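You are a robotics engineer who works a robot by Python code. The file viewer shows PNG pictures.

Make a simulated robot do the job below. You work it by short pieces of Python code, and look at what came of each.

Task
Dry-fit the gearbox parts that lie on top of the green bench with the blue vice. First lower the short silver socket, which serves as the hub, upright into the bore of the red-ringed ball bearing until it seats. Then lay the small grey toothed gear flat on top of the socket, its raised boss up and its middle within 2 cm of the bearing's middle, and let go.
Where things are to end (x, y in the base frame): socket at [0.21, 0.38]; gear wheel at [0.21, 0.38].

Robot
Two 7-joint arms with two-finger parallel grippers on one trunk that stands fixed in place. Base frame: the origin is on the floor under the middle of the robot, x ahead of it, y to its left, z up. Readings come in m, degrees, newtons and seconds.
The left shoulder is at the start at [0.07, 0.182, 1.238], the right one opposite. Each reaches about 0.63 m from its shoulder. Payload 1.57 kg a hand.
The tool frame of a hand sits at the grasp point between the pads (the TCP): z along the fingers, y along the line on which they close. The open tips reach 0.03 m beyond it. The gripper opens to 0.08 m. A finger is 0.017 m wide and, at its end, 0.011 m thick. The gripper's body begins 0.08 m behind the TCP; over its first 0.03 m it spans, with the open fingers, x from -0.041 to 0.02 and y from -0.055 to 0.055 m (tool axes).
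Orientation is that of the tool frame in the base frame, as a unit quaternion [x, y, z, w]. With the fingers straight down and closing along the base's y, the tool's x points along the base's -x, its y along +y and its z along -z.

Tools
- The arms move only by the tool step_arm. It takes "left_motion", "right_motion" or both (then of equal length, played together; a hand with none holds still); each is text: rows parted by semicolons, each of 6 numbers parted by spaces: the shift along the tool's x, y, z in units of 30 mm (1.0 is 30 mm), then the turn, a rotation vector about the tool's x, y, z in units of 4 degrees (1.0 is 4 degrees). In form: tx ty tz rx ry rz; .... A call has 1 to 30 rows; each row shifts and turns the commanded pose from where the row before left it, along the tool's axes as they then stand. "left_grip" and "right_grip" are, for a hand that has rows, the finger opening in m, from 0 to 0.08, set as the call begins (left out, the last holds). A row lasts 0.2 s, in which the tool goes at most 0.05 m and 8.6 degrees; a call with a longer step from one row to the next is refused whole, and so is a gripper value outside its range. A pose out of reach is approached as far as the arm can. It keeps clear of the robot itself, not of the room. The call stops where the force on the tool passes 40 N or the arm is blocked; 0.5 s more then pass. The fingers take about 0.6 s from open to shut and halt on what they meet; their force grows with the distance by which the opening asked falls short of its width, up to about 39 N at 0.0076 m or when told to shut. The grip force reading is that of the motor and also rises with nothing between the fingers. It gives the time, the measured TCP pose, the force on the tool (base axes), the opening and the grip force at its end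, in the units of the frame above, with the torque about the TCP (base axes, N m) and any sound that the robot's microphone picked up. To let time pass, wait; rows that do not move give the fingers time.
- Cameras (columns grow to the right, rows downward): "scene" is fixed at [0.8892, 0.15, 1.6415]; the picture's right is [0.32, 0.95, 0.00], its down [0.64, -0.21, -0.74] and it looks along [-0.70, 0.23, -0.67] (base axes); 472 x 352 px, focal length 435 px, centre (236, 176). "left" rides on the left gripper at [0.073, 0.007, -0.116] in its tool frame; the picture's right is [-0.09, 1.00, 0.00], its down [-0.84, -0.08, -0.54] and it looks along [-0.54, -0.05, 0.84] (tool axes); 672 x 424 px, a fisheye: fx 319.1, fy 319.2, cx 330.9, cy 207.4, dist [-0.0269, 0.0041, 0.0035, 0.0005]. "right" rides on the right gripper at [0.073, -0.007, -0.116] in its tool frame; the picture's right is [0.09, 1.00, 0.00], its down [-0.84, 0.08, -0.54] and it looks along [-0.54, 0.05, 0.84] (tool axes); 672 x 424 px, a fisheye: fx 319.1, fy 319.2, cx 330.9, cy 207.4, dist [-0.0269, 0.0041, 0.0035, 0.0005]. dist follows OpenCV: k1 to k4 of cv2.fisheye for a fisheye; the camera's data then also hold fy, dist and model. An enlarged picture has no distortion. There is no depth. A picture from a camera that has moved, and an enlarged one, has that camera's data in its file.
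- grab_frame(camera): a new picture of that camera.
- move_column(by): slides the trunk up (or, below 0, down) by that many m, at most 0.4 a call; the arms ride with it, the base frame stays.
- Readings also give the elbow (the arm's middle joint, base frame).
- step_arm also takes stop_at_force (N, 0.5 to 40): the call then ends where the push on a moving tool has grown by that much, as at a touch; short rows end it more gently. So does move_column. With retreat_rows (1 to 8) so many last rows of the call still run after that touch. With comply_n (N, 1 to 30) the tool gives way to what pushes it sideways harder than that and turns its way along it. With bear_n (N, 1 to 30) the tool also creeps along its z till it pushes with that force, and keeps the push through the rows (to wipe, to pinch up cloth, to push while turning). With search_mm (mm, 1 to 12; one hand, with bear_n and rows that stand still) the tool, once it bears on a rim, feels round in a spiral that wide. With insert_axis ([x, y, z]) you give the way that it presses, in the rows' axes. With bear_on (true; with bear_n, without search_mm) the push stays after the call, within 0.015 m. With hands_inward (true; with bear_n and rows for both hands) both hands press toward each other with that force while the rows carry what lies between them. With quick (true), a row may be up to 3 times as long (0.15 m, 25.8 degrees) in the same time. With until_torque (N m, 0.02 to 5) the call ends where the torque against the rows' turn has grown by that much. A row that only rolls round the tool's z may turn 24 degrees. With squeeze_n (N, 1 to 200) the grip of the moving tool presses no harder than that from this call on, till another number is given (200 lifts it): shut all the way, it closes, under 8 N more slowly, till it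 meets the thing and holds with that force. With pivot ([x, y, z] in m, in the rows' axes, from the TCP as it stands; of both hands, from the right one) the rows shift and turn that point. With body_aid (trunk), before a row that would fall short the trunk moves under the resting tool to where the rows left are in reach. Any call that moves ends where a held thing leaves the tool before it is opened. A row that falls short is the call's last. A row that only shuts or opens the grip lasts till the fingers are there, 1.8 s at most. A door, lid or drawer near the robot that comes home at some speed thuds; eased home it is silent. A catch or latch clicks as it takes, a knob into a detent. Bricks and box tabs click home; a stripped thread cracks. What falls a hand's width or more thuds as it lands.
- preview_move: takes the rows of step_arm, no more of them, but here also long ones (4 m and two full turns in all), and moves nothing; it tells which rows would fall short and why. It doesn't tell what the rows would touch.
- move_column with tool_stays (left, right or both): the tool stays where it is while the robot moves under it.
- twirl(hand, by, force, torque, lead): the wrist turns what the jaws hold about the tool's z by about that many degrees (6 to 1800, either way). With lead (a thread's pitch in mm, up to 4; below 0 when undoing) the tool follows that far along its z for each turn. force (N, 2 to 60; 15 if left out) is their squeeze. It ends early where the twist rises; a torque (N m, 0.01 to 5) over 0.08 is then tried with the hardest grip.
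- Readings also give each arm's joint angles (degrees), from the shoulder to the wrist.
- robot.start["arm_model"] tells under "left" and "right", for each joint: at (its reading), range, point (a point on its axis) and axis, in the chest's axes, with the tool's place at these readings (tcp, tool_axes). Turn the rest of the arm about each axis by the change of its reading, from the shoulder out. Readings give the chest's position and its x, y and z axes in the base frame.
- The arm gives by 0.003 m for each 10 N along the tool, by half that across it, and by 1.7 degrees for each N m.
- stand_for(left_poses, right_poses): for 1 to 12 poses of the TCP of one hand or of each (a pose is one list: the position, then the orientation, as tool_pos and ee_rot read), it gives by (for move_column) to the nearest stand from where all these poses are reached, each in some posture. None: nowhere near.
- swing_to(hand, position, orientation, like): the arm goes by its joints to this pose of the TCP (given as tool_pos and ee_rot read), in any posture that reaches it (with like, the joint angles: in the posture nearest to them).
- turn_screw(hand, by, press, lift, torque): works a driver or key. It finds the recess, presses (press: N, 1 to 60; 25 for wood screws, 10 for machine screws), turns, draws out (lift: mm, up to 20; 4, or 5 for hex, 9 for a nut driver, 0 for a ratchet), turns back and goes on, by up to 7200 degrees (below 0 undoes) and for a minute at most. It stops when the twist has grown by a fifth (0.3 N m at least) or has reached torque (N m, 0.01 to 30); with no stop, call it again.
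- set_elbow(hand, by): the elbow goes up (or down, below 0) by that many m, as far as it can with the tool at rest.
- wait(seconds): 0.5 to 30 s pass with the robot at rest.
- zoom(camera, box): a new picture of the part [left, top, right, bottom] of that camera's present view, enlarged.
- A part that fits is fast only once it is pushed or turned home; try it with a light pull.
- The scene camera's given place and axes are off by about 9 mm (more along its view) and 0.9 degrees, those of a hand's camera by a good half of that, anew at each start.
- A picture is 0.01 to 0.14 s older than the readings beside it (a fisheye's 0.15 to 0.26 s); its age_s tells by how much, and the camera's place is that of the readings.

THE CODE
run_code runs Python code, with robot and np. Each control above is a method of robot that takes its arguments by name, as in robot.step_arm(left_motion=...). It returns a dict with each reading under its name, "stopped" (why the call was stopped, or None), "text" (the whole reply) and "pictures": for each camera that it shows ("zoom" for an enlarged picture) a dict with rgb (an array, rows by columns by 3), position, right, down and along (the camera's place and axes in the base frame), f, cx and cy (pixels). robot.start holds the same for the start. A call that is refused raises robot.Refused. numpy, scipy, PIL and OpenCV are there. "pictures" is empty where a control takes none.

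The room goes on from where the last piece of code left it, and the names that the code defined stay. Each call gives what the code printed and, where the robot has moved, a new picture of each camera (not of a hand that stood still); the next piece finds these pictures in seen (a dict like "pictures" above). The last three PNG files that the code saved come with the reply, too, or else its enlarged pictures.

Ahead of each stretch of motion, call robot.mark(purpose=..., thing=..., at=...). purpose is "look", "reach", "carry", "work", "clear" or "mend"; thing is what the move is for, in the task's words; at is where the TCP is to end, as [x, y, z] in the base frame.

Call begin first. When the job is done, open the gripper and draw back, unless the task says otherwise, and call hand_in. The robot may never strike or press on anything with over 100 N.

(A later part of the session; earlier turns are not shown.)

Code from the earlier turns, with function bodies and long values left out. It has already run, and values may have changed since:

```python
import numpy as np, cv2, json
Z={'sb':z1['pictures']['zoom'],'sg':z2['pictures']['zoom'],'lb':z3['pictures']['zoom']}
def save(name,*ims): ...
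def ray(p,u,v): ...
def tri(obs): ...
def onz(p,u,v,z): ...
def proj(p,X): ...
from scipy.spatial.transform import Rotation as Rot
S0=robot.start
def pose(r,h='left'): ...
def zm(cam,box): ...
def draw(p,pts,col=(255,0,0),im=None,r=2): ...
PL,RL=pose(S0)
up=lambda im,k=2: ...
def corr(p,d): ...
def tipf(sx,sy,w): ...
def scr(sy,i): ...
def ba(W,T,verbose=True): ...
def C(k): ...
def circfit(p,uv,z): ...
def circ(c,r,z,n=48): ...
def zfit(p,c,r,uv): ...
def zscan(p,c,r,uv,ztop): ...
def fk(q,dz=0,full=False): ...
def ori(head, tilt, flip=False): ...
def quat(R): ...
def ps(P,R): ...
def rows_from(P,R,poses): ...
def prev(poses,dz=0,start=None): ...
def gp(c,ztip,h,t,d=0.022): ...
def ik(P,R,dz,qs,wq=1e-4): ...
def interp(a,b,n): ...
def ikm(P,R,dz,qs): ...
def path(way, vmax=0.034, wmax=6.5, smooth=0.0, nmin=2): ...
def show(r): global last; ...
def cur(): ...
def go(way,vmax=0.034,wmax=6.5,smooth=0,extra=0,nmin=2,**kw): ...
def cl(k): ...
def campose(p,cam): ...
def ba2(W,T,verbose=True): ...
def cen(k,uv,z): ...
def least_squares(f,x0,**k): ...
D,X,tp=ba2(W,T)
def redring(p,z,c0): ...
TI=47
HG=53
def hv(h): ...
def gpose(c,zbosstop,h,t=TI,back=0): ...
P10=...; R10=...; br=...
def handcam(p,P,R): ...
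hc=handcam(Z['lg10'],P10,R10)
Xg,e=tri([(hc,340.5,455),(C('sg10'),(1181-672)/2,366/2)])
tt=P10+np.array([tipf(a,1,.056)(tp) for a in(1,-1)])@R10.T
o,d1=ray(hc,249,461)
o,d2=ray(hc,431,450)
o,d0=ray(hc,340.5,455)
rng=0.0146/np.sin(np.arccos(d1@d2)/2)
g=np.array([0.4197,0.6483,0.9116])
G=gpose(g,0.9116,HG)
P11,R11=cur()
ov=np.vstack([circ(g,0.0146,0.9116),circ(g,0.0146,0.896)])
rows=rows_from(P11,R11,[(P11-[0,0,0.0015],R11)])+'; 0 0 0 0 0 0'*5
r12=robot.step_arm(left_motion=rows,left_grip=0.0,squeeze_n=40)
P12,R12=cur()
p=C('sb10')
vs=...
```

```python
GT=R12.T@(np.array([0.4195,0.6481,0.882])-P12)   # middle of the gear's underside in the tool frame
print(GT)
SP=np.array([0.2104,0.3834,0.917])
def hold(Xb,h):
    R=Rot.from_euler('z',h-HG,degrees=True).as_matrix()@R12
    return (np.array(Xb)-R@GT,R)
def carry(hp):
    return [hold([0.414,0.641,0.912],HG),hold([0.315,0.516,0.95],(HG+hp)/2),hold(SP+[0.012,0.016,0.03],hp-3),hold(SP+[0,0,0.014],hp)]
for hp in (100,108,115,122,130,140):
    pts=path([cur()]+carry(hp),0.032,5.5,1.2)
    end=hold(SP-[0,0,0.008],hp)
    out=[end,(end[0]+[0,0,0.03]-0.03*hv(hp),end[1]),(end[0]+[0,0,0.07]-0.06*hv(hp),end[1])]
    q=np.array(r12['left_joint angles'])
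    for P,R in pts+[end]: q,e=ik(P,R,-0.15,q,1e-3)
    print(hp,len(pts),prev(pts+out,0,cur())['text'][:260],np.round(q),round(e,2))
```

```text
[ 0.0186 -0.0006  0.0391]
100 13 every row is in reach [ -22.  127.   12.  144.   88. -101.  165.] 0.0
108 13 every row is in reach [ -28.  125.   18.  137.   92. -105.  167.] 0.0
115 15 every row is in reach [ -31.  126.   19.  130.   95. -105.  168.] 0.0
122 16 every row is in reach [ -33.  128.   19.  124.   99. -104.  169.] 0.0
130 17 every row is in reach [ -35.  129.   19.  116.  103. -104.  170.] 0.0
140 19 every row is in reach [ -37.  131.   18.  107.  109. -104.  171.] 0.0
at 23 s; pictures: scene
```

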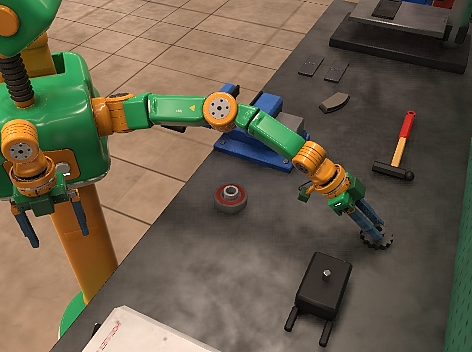

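```python
HP=115
fin=hold(SP,HP)
robot.mark(purpose='carry',thing='small grey toothed gear',at=[float(v) for v in fin[0]])
w=carry(HP);w[-1]=hold(SP+[0,0,0.016],HP)
r13=go(w,vmax=0.03,wmax=5.0,smooth=1.2,extra=3)
P13,R13=cur()
Z['lg13']=zm('left',[240,15,430,215]);Z['sg13']=zm('scene',[195,155,270,225]);Z['rg13']=zm('right',[600,90,672,180])
save('a.png',br(Z['lg13']['rgb'],1.3),up(br(Z['sg13']['rgb'],1.4)))
```

```text
t: 27.6
left_tool_pos: [0.2171, 0.3677, 0.9737]
left_ee_rot: [0.776, -0.492, -0.334, -0.212]
left_wrist_force: [-0.4, 0.2, -2.1]
left_mean force: [0.12, -0.14, -2.12]
left_torque: [-0.04, -0.01, 0.02]
left_gripper_width: 0.0284
left_grasp_force: 38.4
left_joint angles: [-20.0, 135.1, 11.7, 130.6, 102.7, -98.7, 163.5]
left_elbow: [0.1463, 0.331, 1.2301]
right_tool_pos: [0.2783, 0.0141, 0.9983]
right_ee_rot: [0.001, 1.0, 0.0, -0.001]
right_wrist_force: [-0.3, 0.0, -0.4]
right_mean force: [-0.02, -0.18, -0.1]
right_torque: [-0.02, -0.01, 0.02]
right_gripper_width: 0.0801
right_grasp_force: 0.1
right_joint angles: [116.8, 7.5, -86.0, 98.4, -62.6, 93.0, -87.3]
right_elbow: [0.266, -0.19, 1.188]
left joints allow a turn about the tool's z of: [330.0, -10.0]
trunk travel left (down, up): [-0.725, 0.215]
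chest position: [0.0023, 0.0019, 1.0884]
chest axes: [[1.0, 0.0, -0.0022], [0.0, 1.0, -0.0018], [0.0022, 0.0018, 1.0]]
rows 16 err mm [ 0.4 -1.1  0.4] deg [-0.31 -0.27  0.07]
at 28 s; pictures: scene, left, a.png
```

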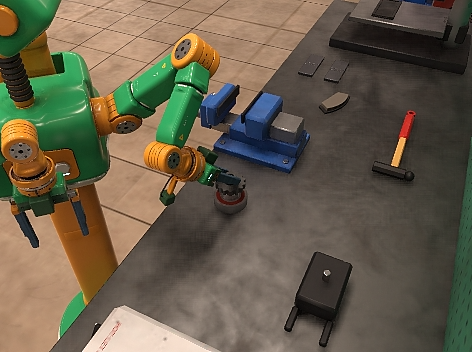

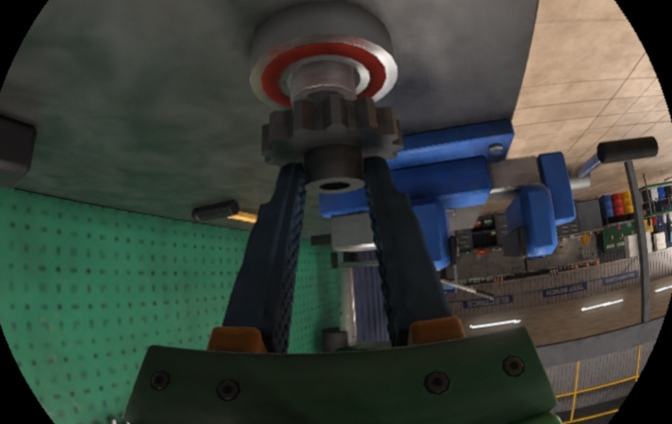

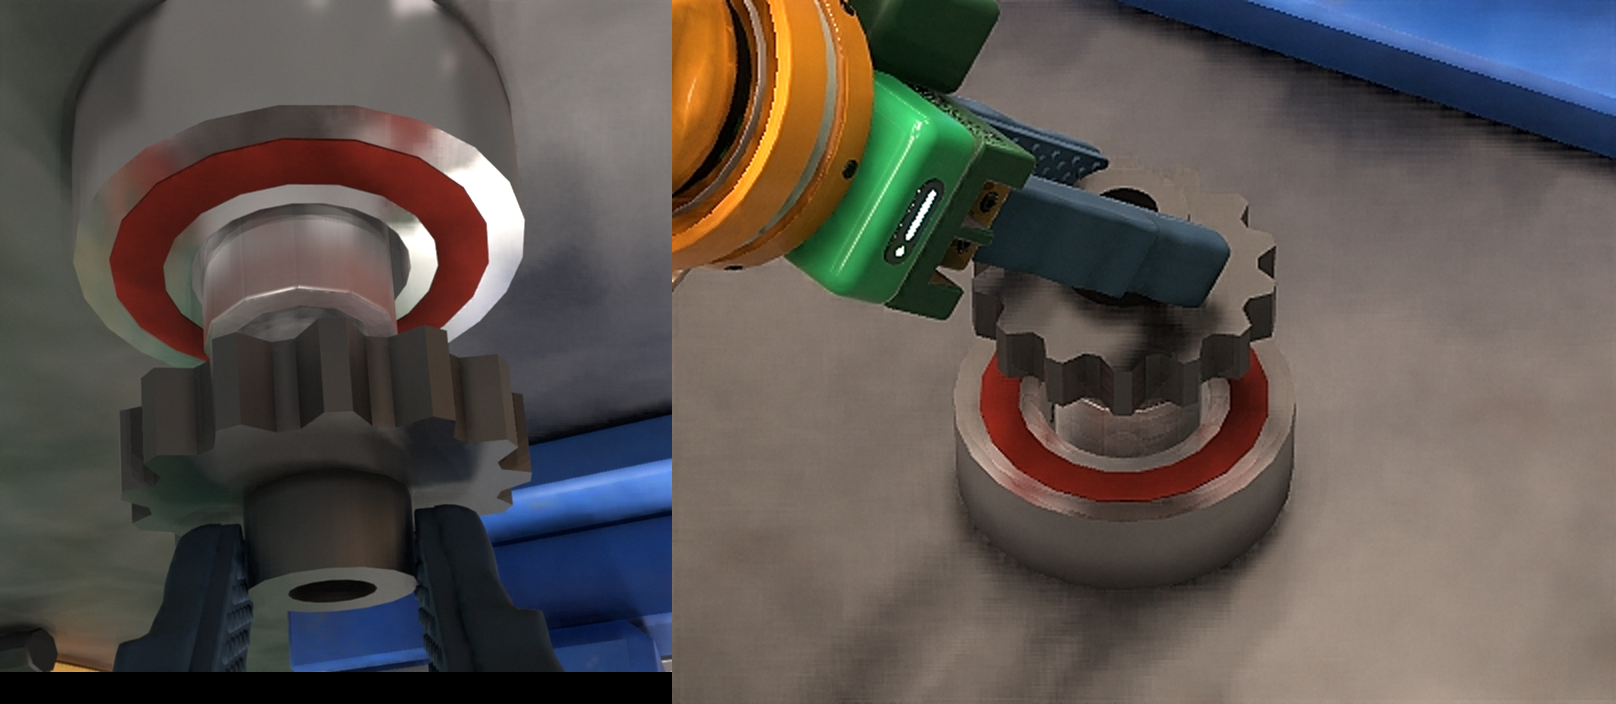

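```python
hc=handcam(Z['lg13'],P13,R13)
for z in (0.903,0.904,0.905,0.906): print(z,redring(hc,z,SP))
gb=P13+R13@GT;print('gear underside',gb)
o,d1=ray(hc,249,598);o,d2=ray(hc,416,580);o,d0=ray(hc,332.5,590)
print('boss top by ray',o+d0*0.0146/np.sin(np.arccos(d1@d2)/2))
print('tri',tri([(hc,332.5,590.5),(C('sg13'),(1128-672)/2,208/2)]))
print('socket top',circfit(hc,[(207,327),(246,296),(297,286),(349,290),(393,312)],0.917))
ov=np.vstack([circ(SP,0.0172,0.917),circ(gb,0.035,gb[2]),circ(gb,0.0146,gb[2]+0.0296)])
save('a.png',draw(hc,ov,im=br(Z['lg13']['rgb'],1.3),r=1,col=(0,255,0)),up(draw(C('sg13'),ov,im=br(Z['sg13']['rgb'],1.4),r=1,col=(0,255,0))))
```

```text
0.903 (array([0.2127, 0.3811, 0.0334, 0.0263]), np.float64(0.33330615043507955), 475)
0.904 (array([0.2133, 0.3797, 0.0331, 0.0261]), np.float64(0.32567370765684833), 475)
0.905 (array([0.2114, 0.3818, 0.0313, 0.0258]), np.float64(2.4466573341495117), 475)
0.906 (array([0.2145, 0.3769, 0.0324, 0.0247]), np.float64(0.32133554320255137), 475)
gear underside [0.211  0.382  0.9333]
boss top by ray [0.209  0.3852 0.96  ]
tri (array([0.2084, 0.3847, 0.9609]), [array([ 0.7,  0.1, -0.7]), array([-0.7, -0.1,  0.7])])
socket top (array([0.214 , 0.3796]), np.float64(0.017536398180448824), array([-0.1 ,  0.24, -0.1 , -0.13,  0.09]))
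at 28 s; pictures: a.png
```

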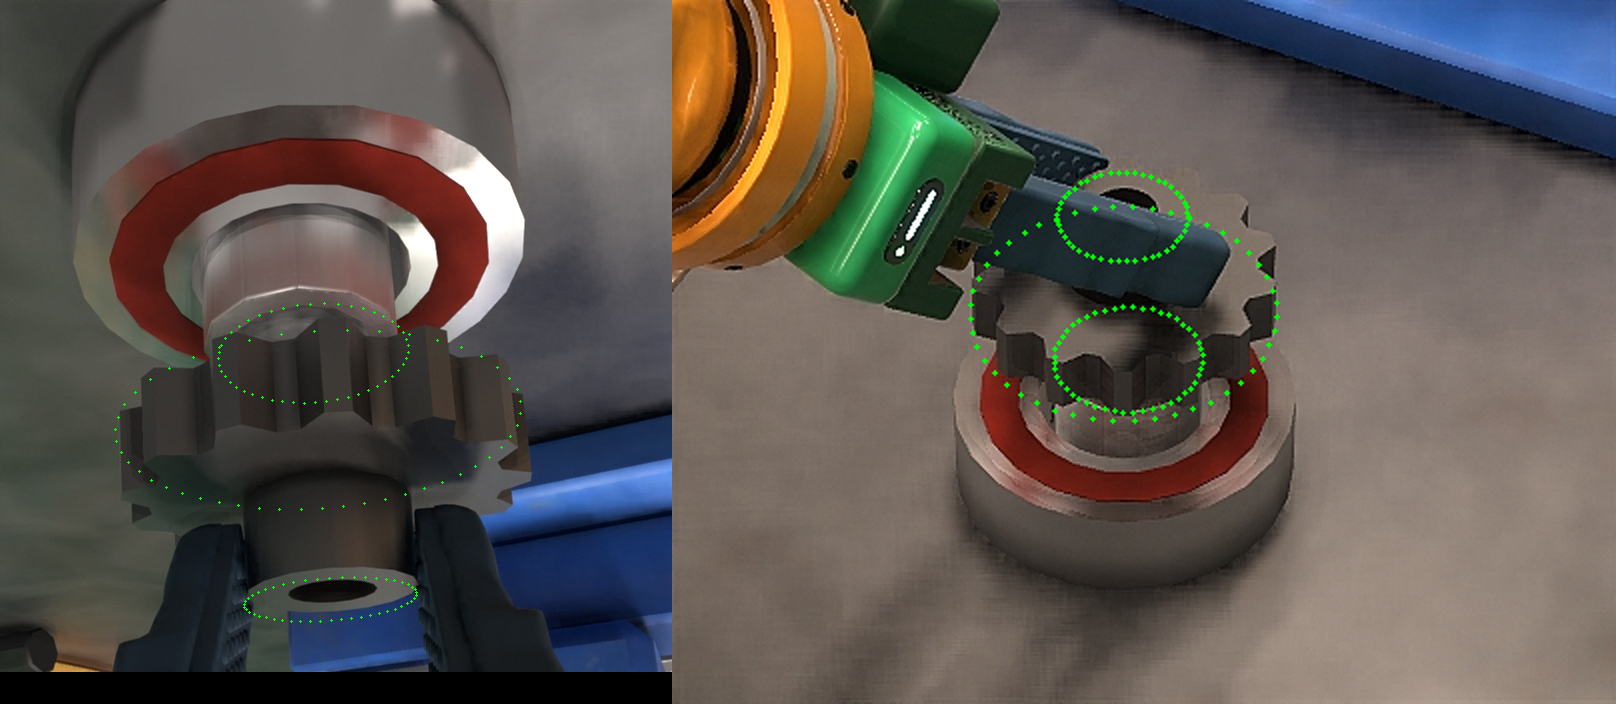

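```python
sh=np.array([0.0021,0.0005,0]);Rf=fin[1]
pts=[(P13+sh*0.6-[0,0,0.003],Rf),(P13+sh-[0,0,0.006],Rf)]+[(P13+sh-[0,0,d],Rf) for d in np.arange(0.0085,0.0226,0.002)]
print(prev(pts,0,cur())['text'])
r14=robot.step_arm(left_motion=rows_from(P13,R13,pts),stop_at_force=4);show(r14)
P14,R14=cur();print('travel',P14-P13)
Z['lg14']=zm('left',[240,15,430,215]);Z['sg14']=zm('scene',[195,155,270,225])
save('a.png',br(Z['lg14']['rgb'],1.3),up(br(Z['sg14']['rgb'],1.4)))
```

```text
every row is in reach
t: 29.7
left_tool_pos: [0.2205, 0.3688, 0.9584]
left_ee_rot: [0.774, -0.491, -0.338, -0.213]
left_wrist_force: [0.5, -1.4, -1.7]
left_torque: [-0.01, 0.0, 0.03]
left_gripper_width: 0.0284
left_grasp_force: 38.8
left_joint angles: [-25.2, 135.9, 12.1, 129.9, 100.9, -96.2, 166.0]
left_elbow: [0.1581, 0.3322, 1.221]
right_tool_pos: [0.2782, 0.0142, 0.9983]
right_ee_rot: [0.001, 1.0, 0.0, -0.001]
right_wrist_force: [0.4, 0.0, 0.5]
right_torque: [-0.02, 0.0, 0.01]
right_gripper_width: 0.0801
right_grasp_force: 0.2
right_joint angles: [116.8, 7.5, -86.0, 98.4, -62.6, 93.0, -87.3]
right_elbow: [0.266, -0.19, 1.188]
left joints allow a turn about the tool's z of: [340.0, -10.0]
trunk travel left (down, up): [-0.725, 0.215]
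chest position: [0.0023, 0.0018, 1.0883]
chest axes: [[1.0, 0.0, -0.0022], [0.0, 1.0, -0.0018], [0.0022, 0.0018, 1.0]]
stopped in row 8 (left hand): the force on the tool changed by as much as was asked; the commanded pose now lies on the row's line, as far along as the tool got
travel [ 0.0034  0.0011 -0.0153]
at 30 s; pictures: scene, left, a.png
```

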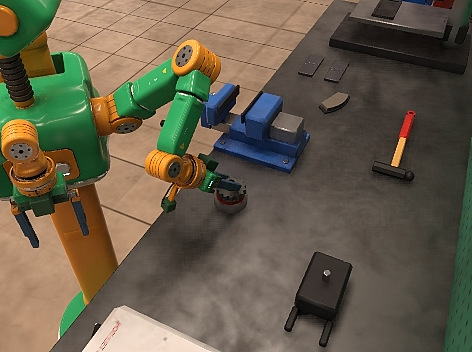

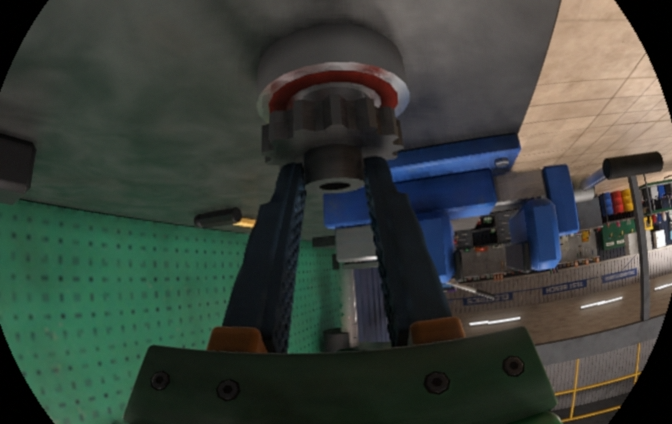

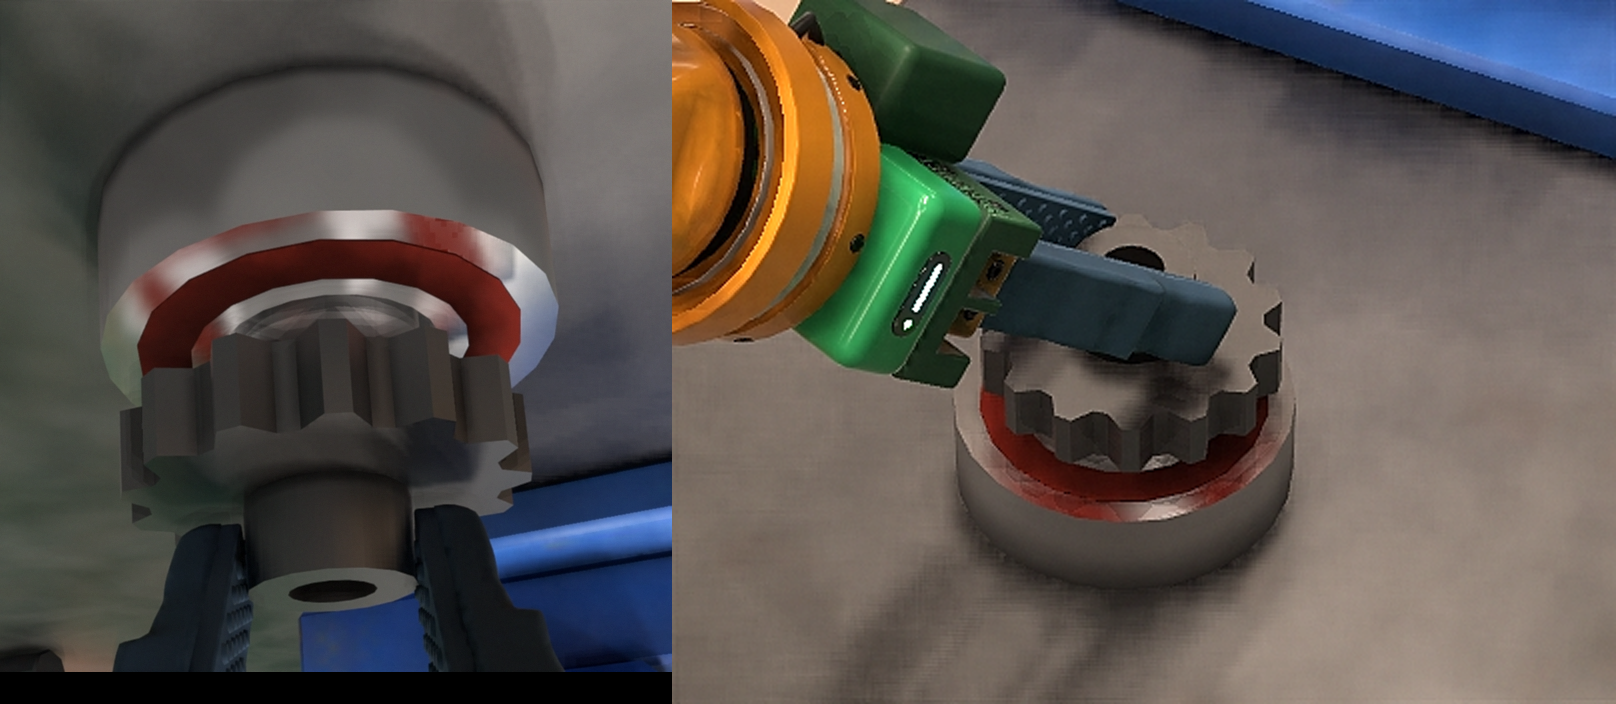

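```python
Rend=ori(HP+3,TI-7)
Pend=P14+[0,0,0.085]-0.06*hv(HP)
pts=path([cur(),(P14+[0,0,0.025]-0.012*hv(HP),R14),(Pend,Rend)],0.024,5,0.8)
pv=prev(pts,0,cur())['text'];print(pv)
if 'every row' in pv:
    robot.mark(purpose='clear',thing='small grey toothed gear',at=[float(v) for v in Pend])
    r15=robot.step_arm(left_motion='0 0 0 0 0 0; '*3+rows_from(P14,R14,pts),left_grip=0.06);show(r15)
    Z['sg15']=zm('scene',[195,155,270,225]);Z['rg15']=zm('right',[625,95,672,170])
    f=corr(robot.grab_frame(camera='left')['pictures']['left'],D['left']);u,v=proj(f,SP)[0];print(u,v)
    Z['lg15']=zm('left',[u-70,max(0,v-60),u+70,v+70])
    save('a.png',br(Z['lg15']['rgb'],1.3),up(br(Z['sg15']['rgb'],1.4)));save('b.png',br(Z['rg15']['rgb'],1.4))
```

```text
every row is in reach
t: 32.2
left_tool_pos: [0.2437, 0.3151, 1.0415]
left_ee_rot: [0.804, -0.486, -0.292, -0.179]
left_wrist_force: [-0.6, -0.3, 0.5]
left_torque: [-0.02, -0.01, -0.02]
left_gripper_width: 0.0603
left_grasp_force: 0.1
left_joint angles: [-16.3, 144.7, 26.1, 115.8, 122.1, -106.2, 156.2]
left_elbow: [0.1429, 0.3003, 1.2596]
right_tool_pos: [0.2783, 0.0139, 0.9982]
right_ee_rot: [0.001, 1.0, 0.0, -0.001]
right_wrist_force: [0.2, 0.1, -0.1]
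right_torque: [0.03, 0.0, -0.01]
right_gripper_width: 0.0801
right_grasp_force: 0.0
right_joint angles: [116.8, 7.3, -86.0, 98.2, -62.6, 93.0, -87.3]
right_elbow: [0.266, -0.19, 1.188]
left joints allow a turn about the tool's z of: [140.0, -10.0]
trunk travel left (down, up): [-0.725, 0.215]
chest position: [0.0019, 0.0014, 1.088]
chest axes: [[1.0, 0.0, -0.0022], [0.0, 1.0, -0.0011], [0.0022, 0.0011, 1.0]]
328.7592805112535 88.99584644197029
at 32 s; pictures: scene, left, a.png, b.png
```

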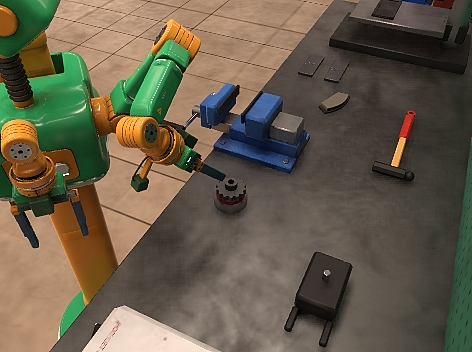

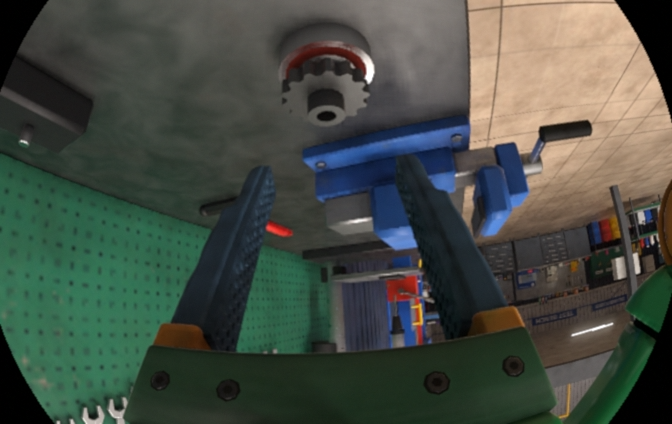

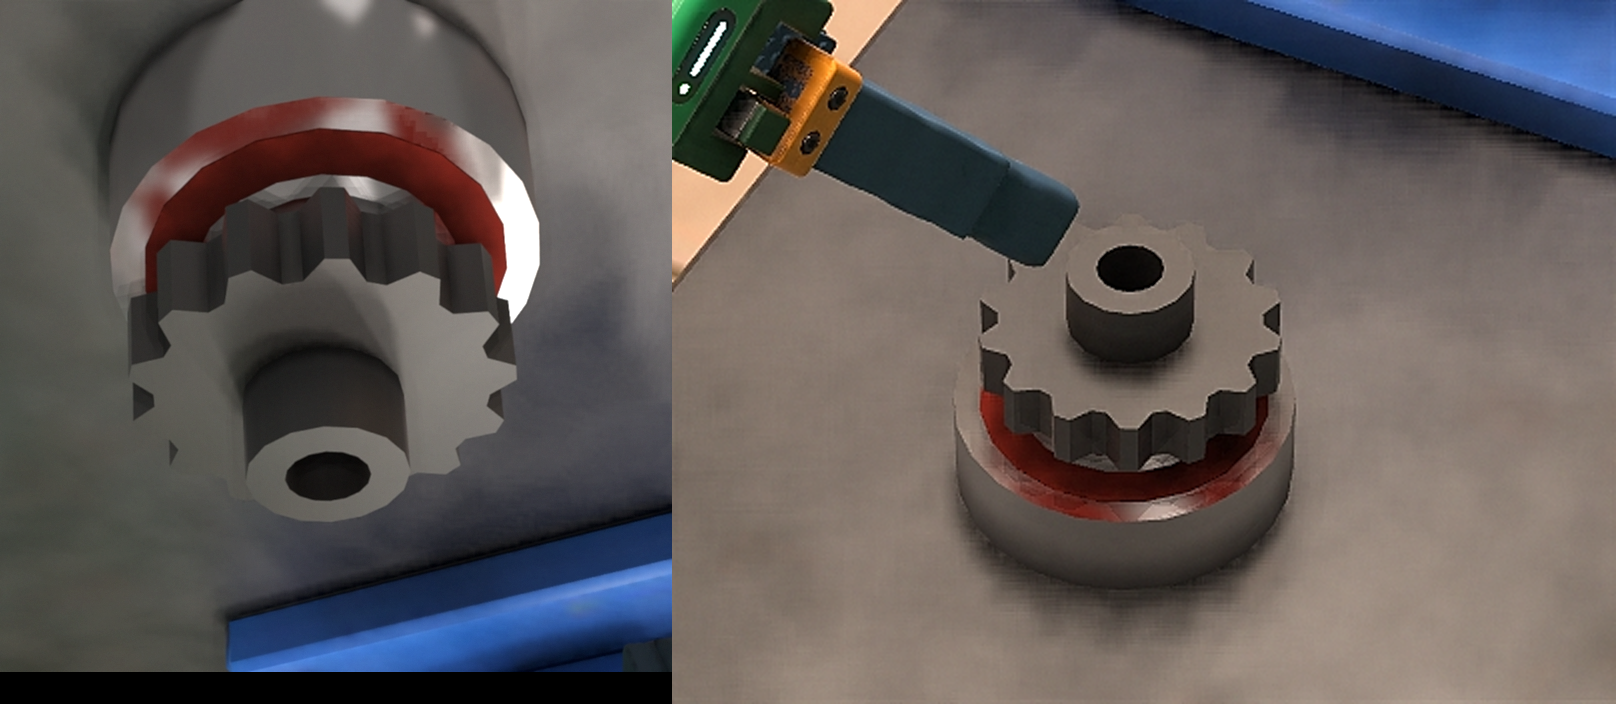

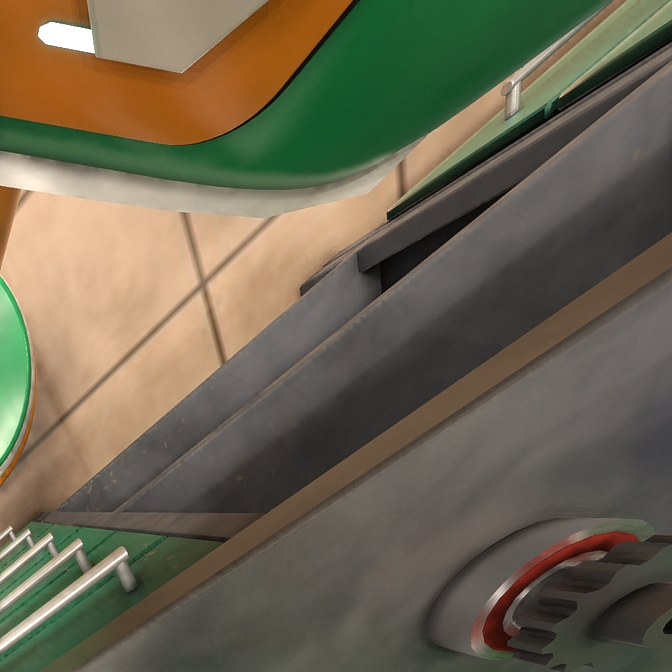

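```python
r16=robot.wait(seconds=2);show(r16)
Z['sg16']=zm('scene',[195,155,270,225]);Z['lg16']=zm('left',[u-70,max(0,v-60),u+70,v+70])
print('change',np.abs(Z['sg16']['rgb'].astype(int)-Z['sg15']['rgb']).mean())
Xg,e=tri([(C('lg15'),328,475.5),(C('sg15'),(1129.5-672)/2,267.5/2)]);print('boss top',Xg,e,'off bearing mm',np.linalg.norm(Xg[:2]-[0.2105,0.3827])*1000)
ov=np.vstack([circ([0.2105,0.3827],0.0397,0.905),circ(Xg,0.0146,Xg[2]),circ(Xg,0.035,Xg[2]-0.0155)])
save('a.png',br(Z['lg16']['rgb'],1.3),up(draw(C('sg16'),ov,im=br(Z['sg16']['rgb'],1.4),r=1,col=(0,255,0))))
save('b.png',up(S0['pictures']['scene']['rgb']),up(robot.grab_frame(camera='scene')['pictures']['scene']['rgb']))
```

```text
t: 34.2
left_tool_pos: [0.244, 0.3151, 1.0414]
left_ee_rot: [0.804, -0.486, -0.295, -0.177]
left_wrist_force: [-0.4, 0.4, -0.7]
left_mean force: [0.06, 0.0, -0.07]
left_torque: [0.02, -0.02, 0.05]
left_gripper_width: 0.0603
left_grasp_force: 0.1
left_joint angles: [-16.7, 144.9, 26.1, 115.5, 122.2, -106.3, 156.1]
left_elbow: [0.1424, 0.2969, 1.2594]
right_tool_pos: [0.2781, 0.014, 0.9983]
right_ee_rot: [0.001, 1.0, 0.0, -0.001]
right_wrist_force: [-0.2, -0.2, 0.0]
right_mean force: [-0.08, -0.03, 0.05]
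right_torque: [0.01, 0.0, 0.02]
right_gripper_width: 0.0801
right_grasp_force: 0.0
right_joint angles: [116.8, 7.4, -86.0, 98.3, -62.6, 93.0, -87.3]
right_elbow: [0.266, -0.19, 1.188]
trunk travel left (down, up): [-0.725, 0.215]
chest position: [0.0018, 0.0015, 1.088]
chest axes: [[1.0, 0.0, -0.0021], [0.0, 1.0, -0.0012], [0.0021, 0.0012, 1.0]]
change 1.5673331567796611
boss top [0.213  0.3831 0.9467] [array([ 0.8, -0.3, -0.9]), array([-0.8,  0.3,  0.9])] off bearing mm 2.5210050420672823
at 34 s; pictures: scene, a.png, b.png
```

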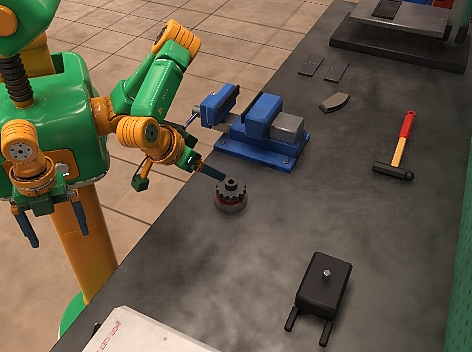

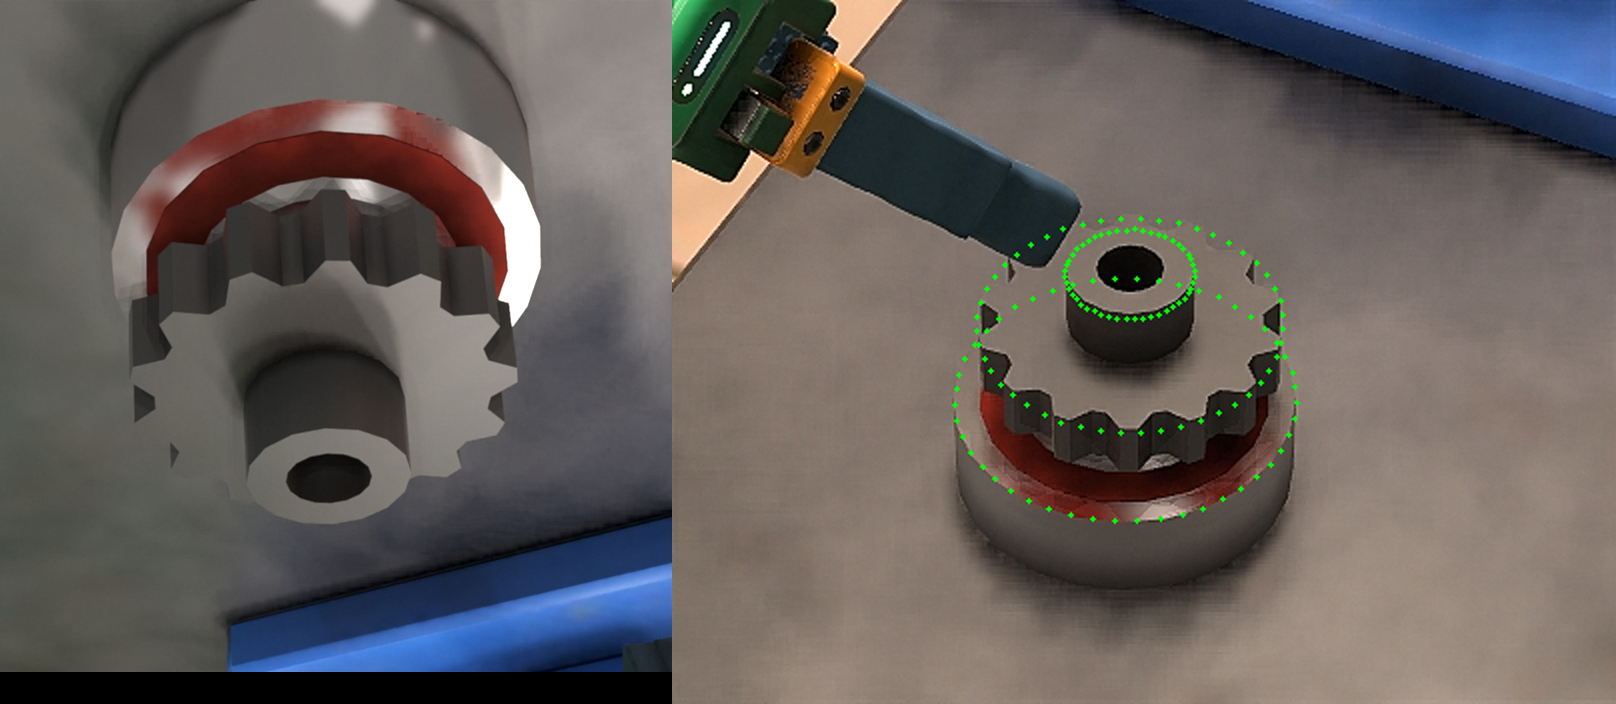

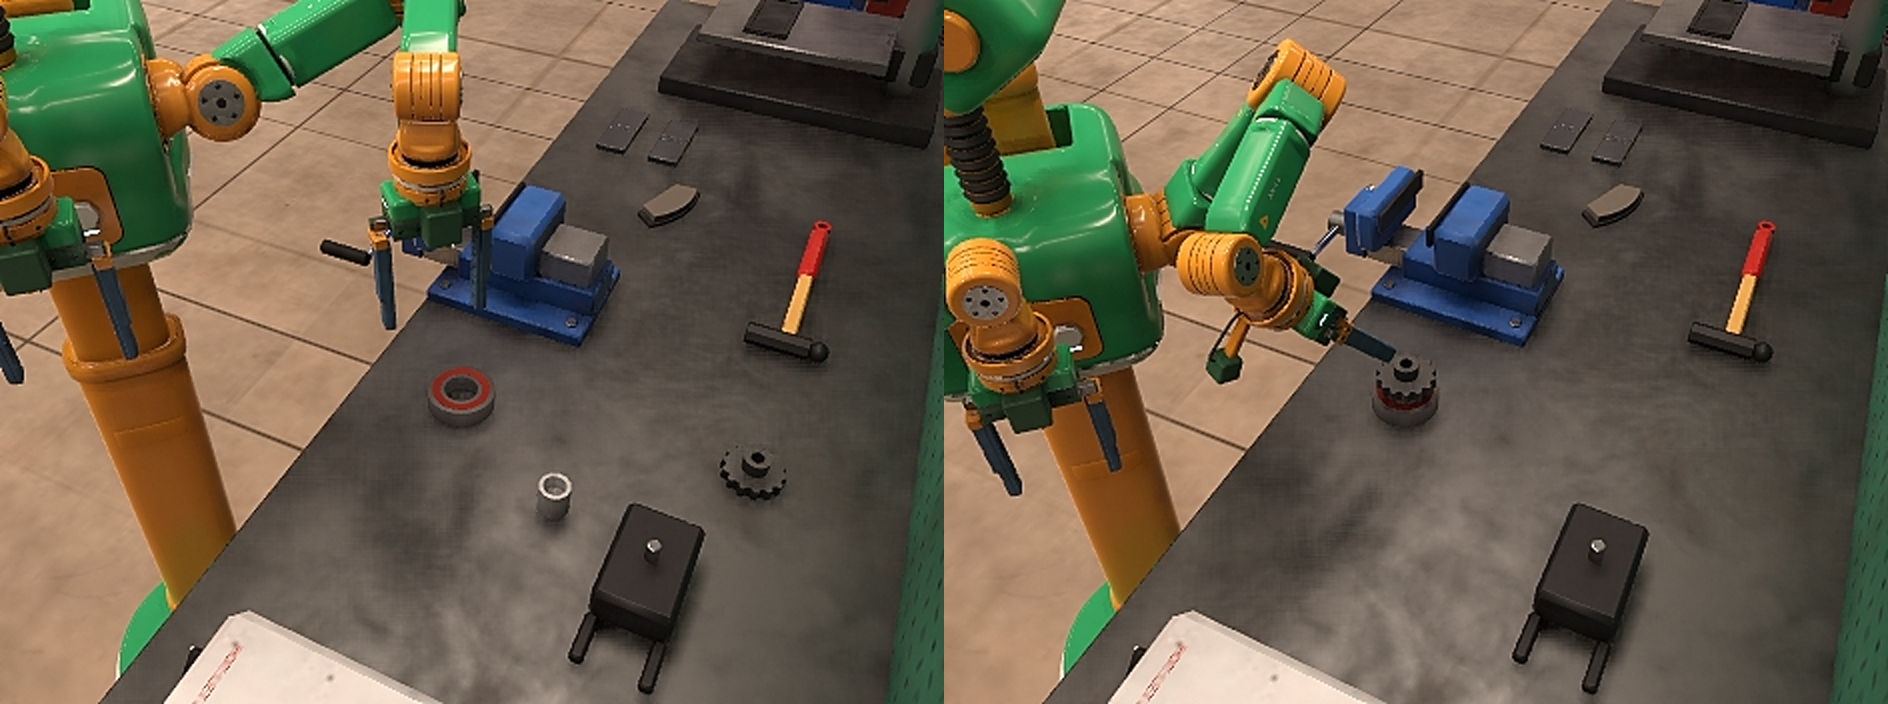

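Request:
hand_in()

```text
Handed in.
```

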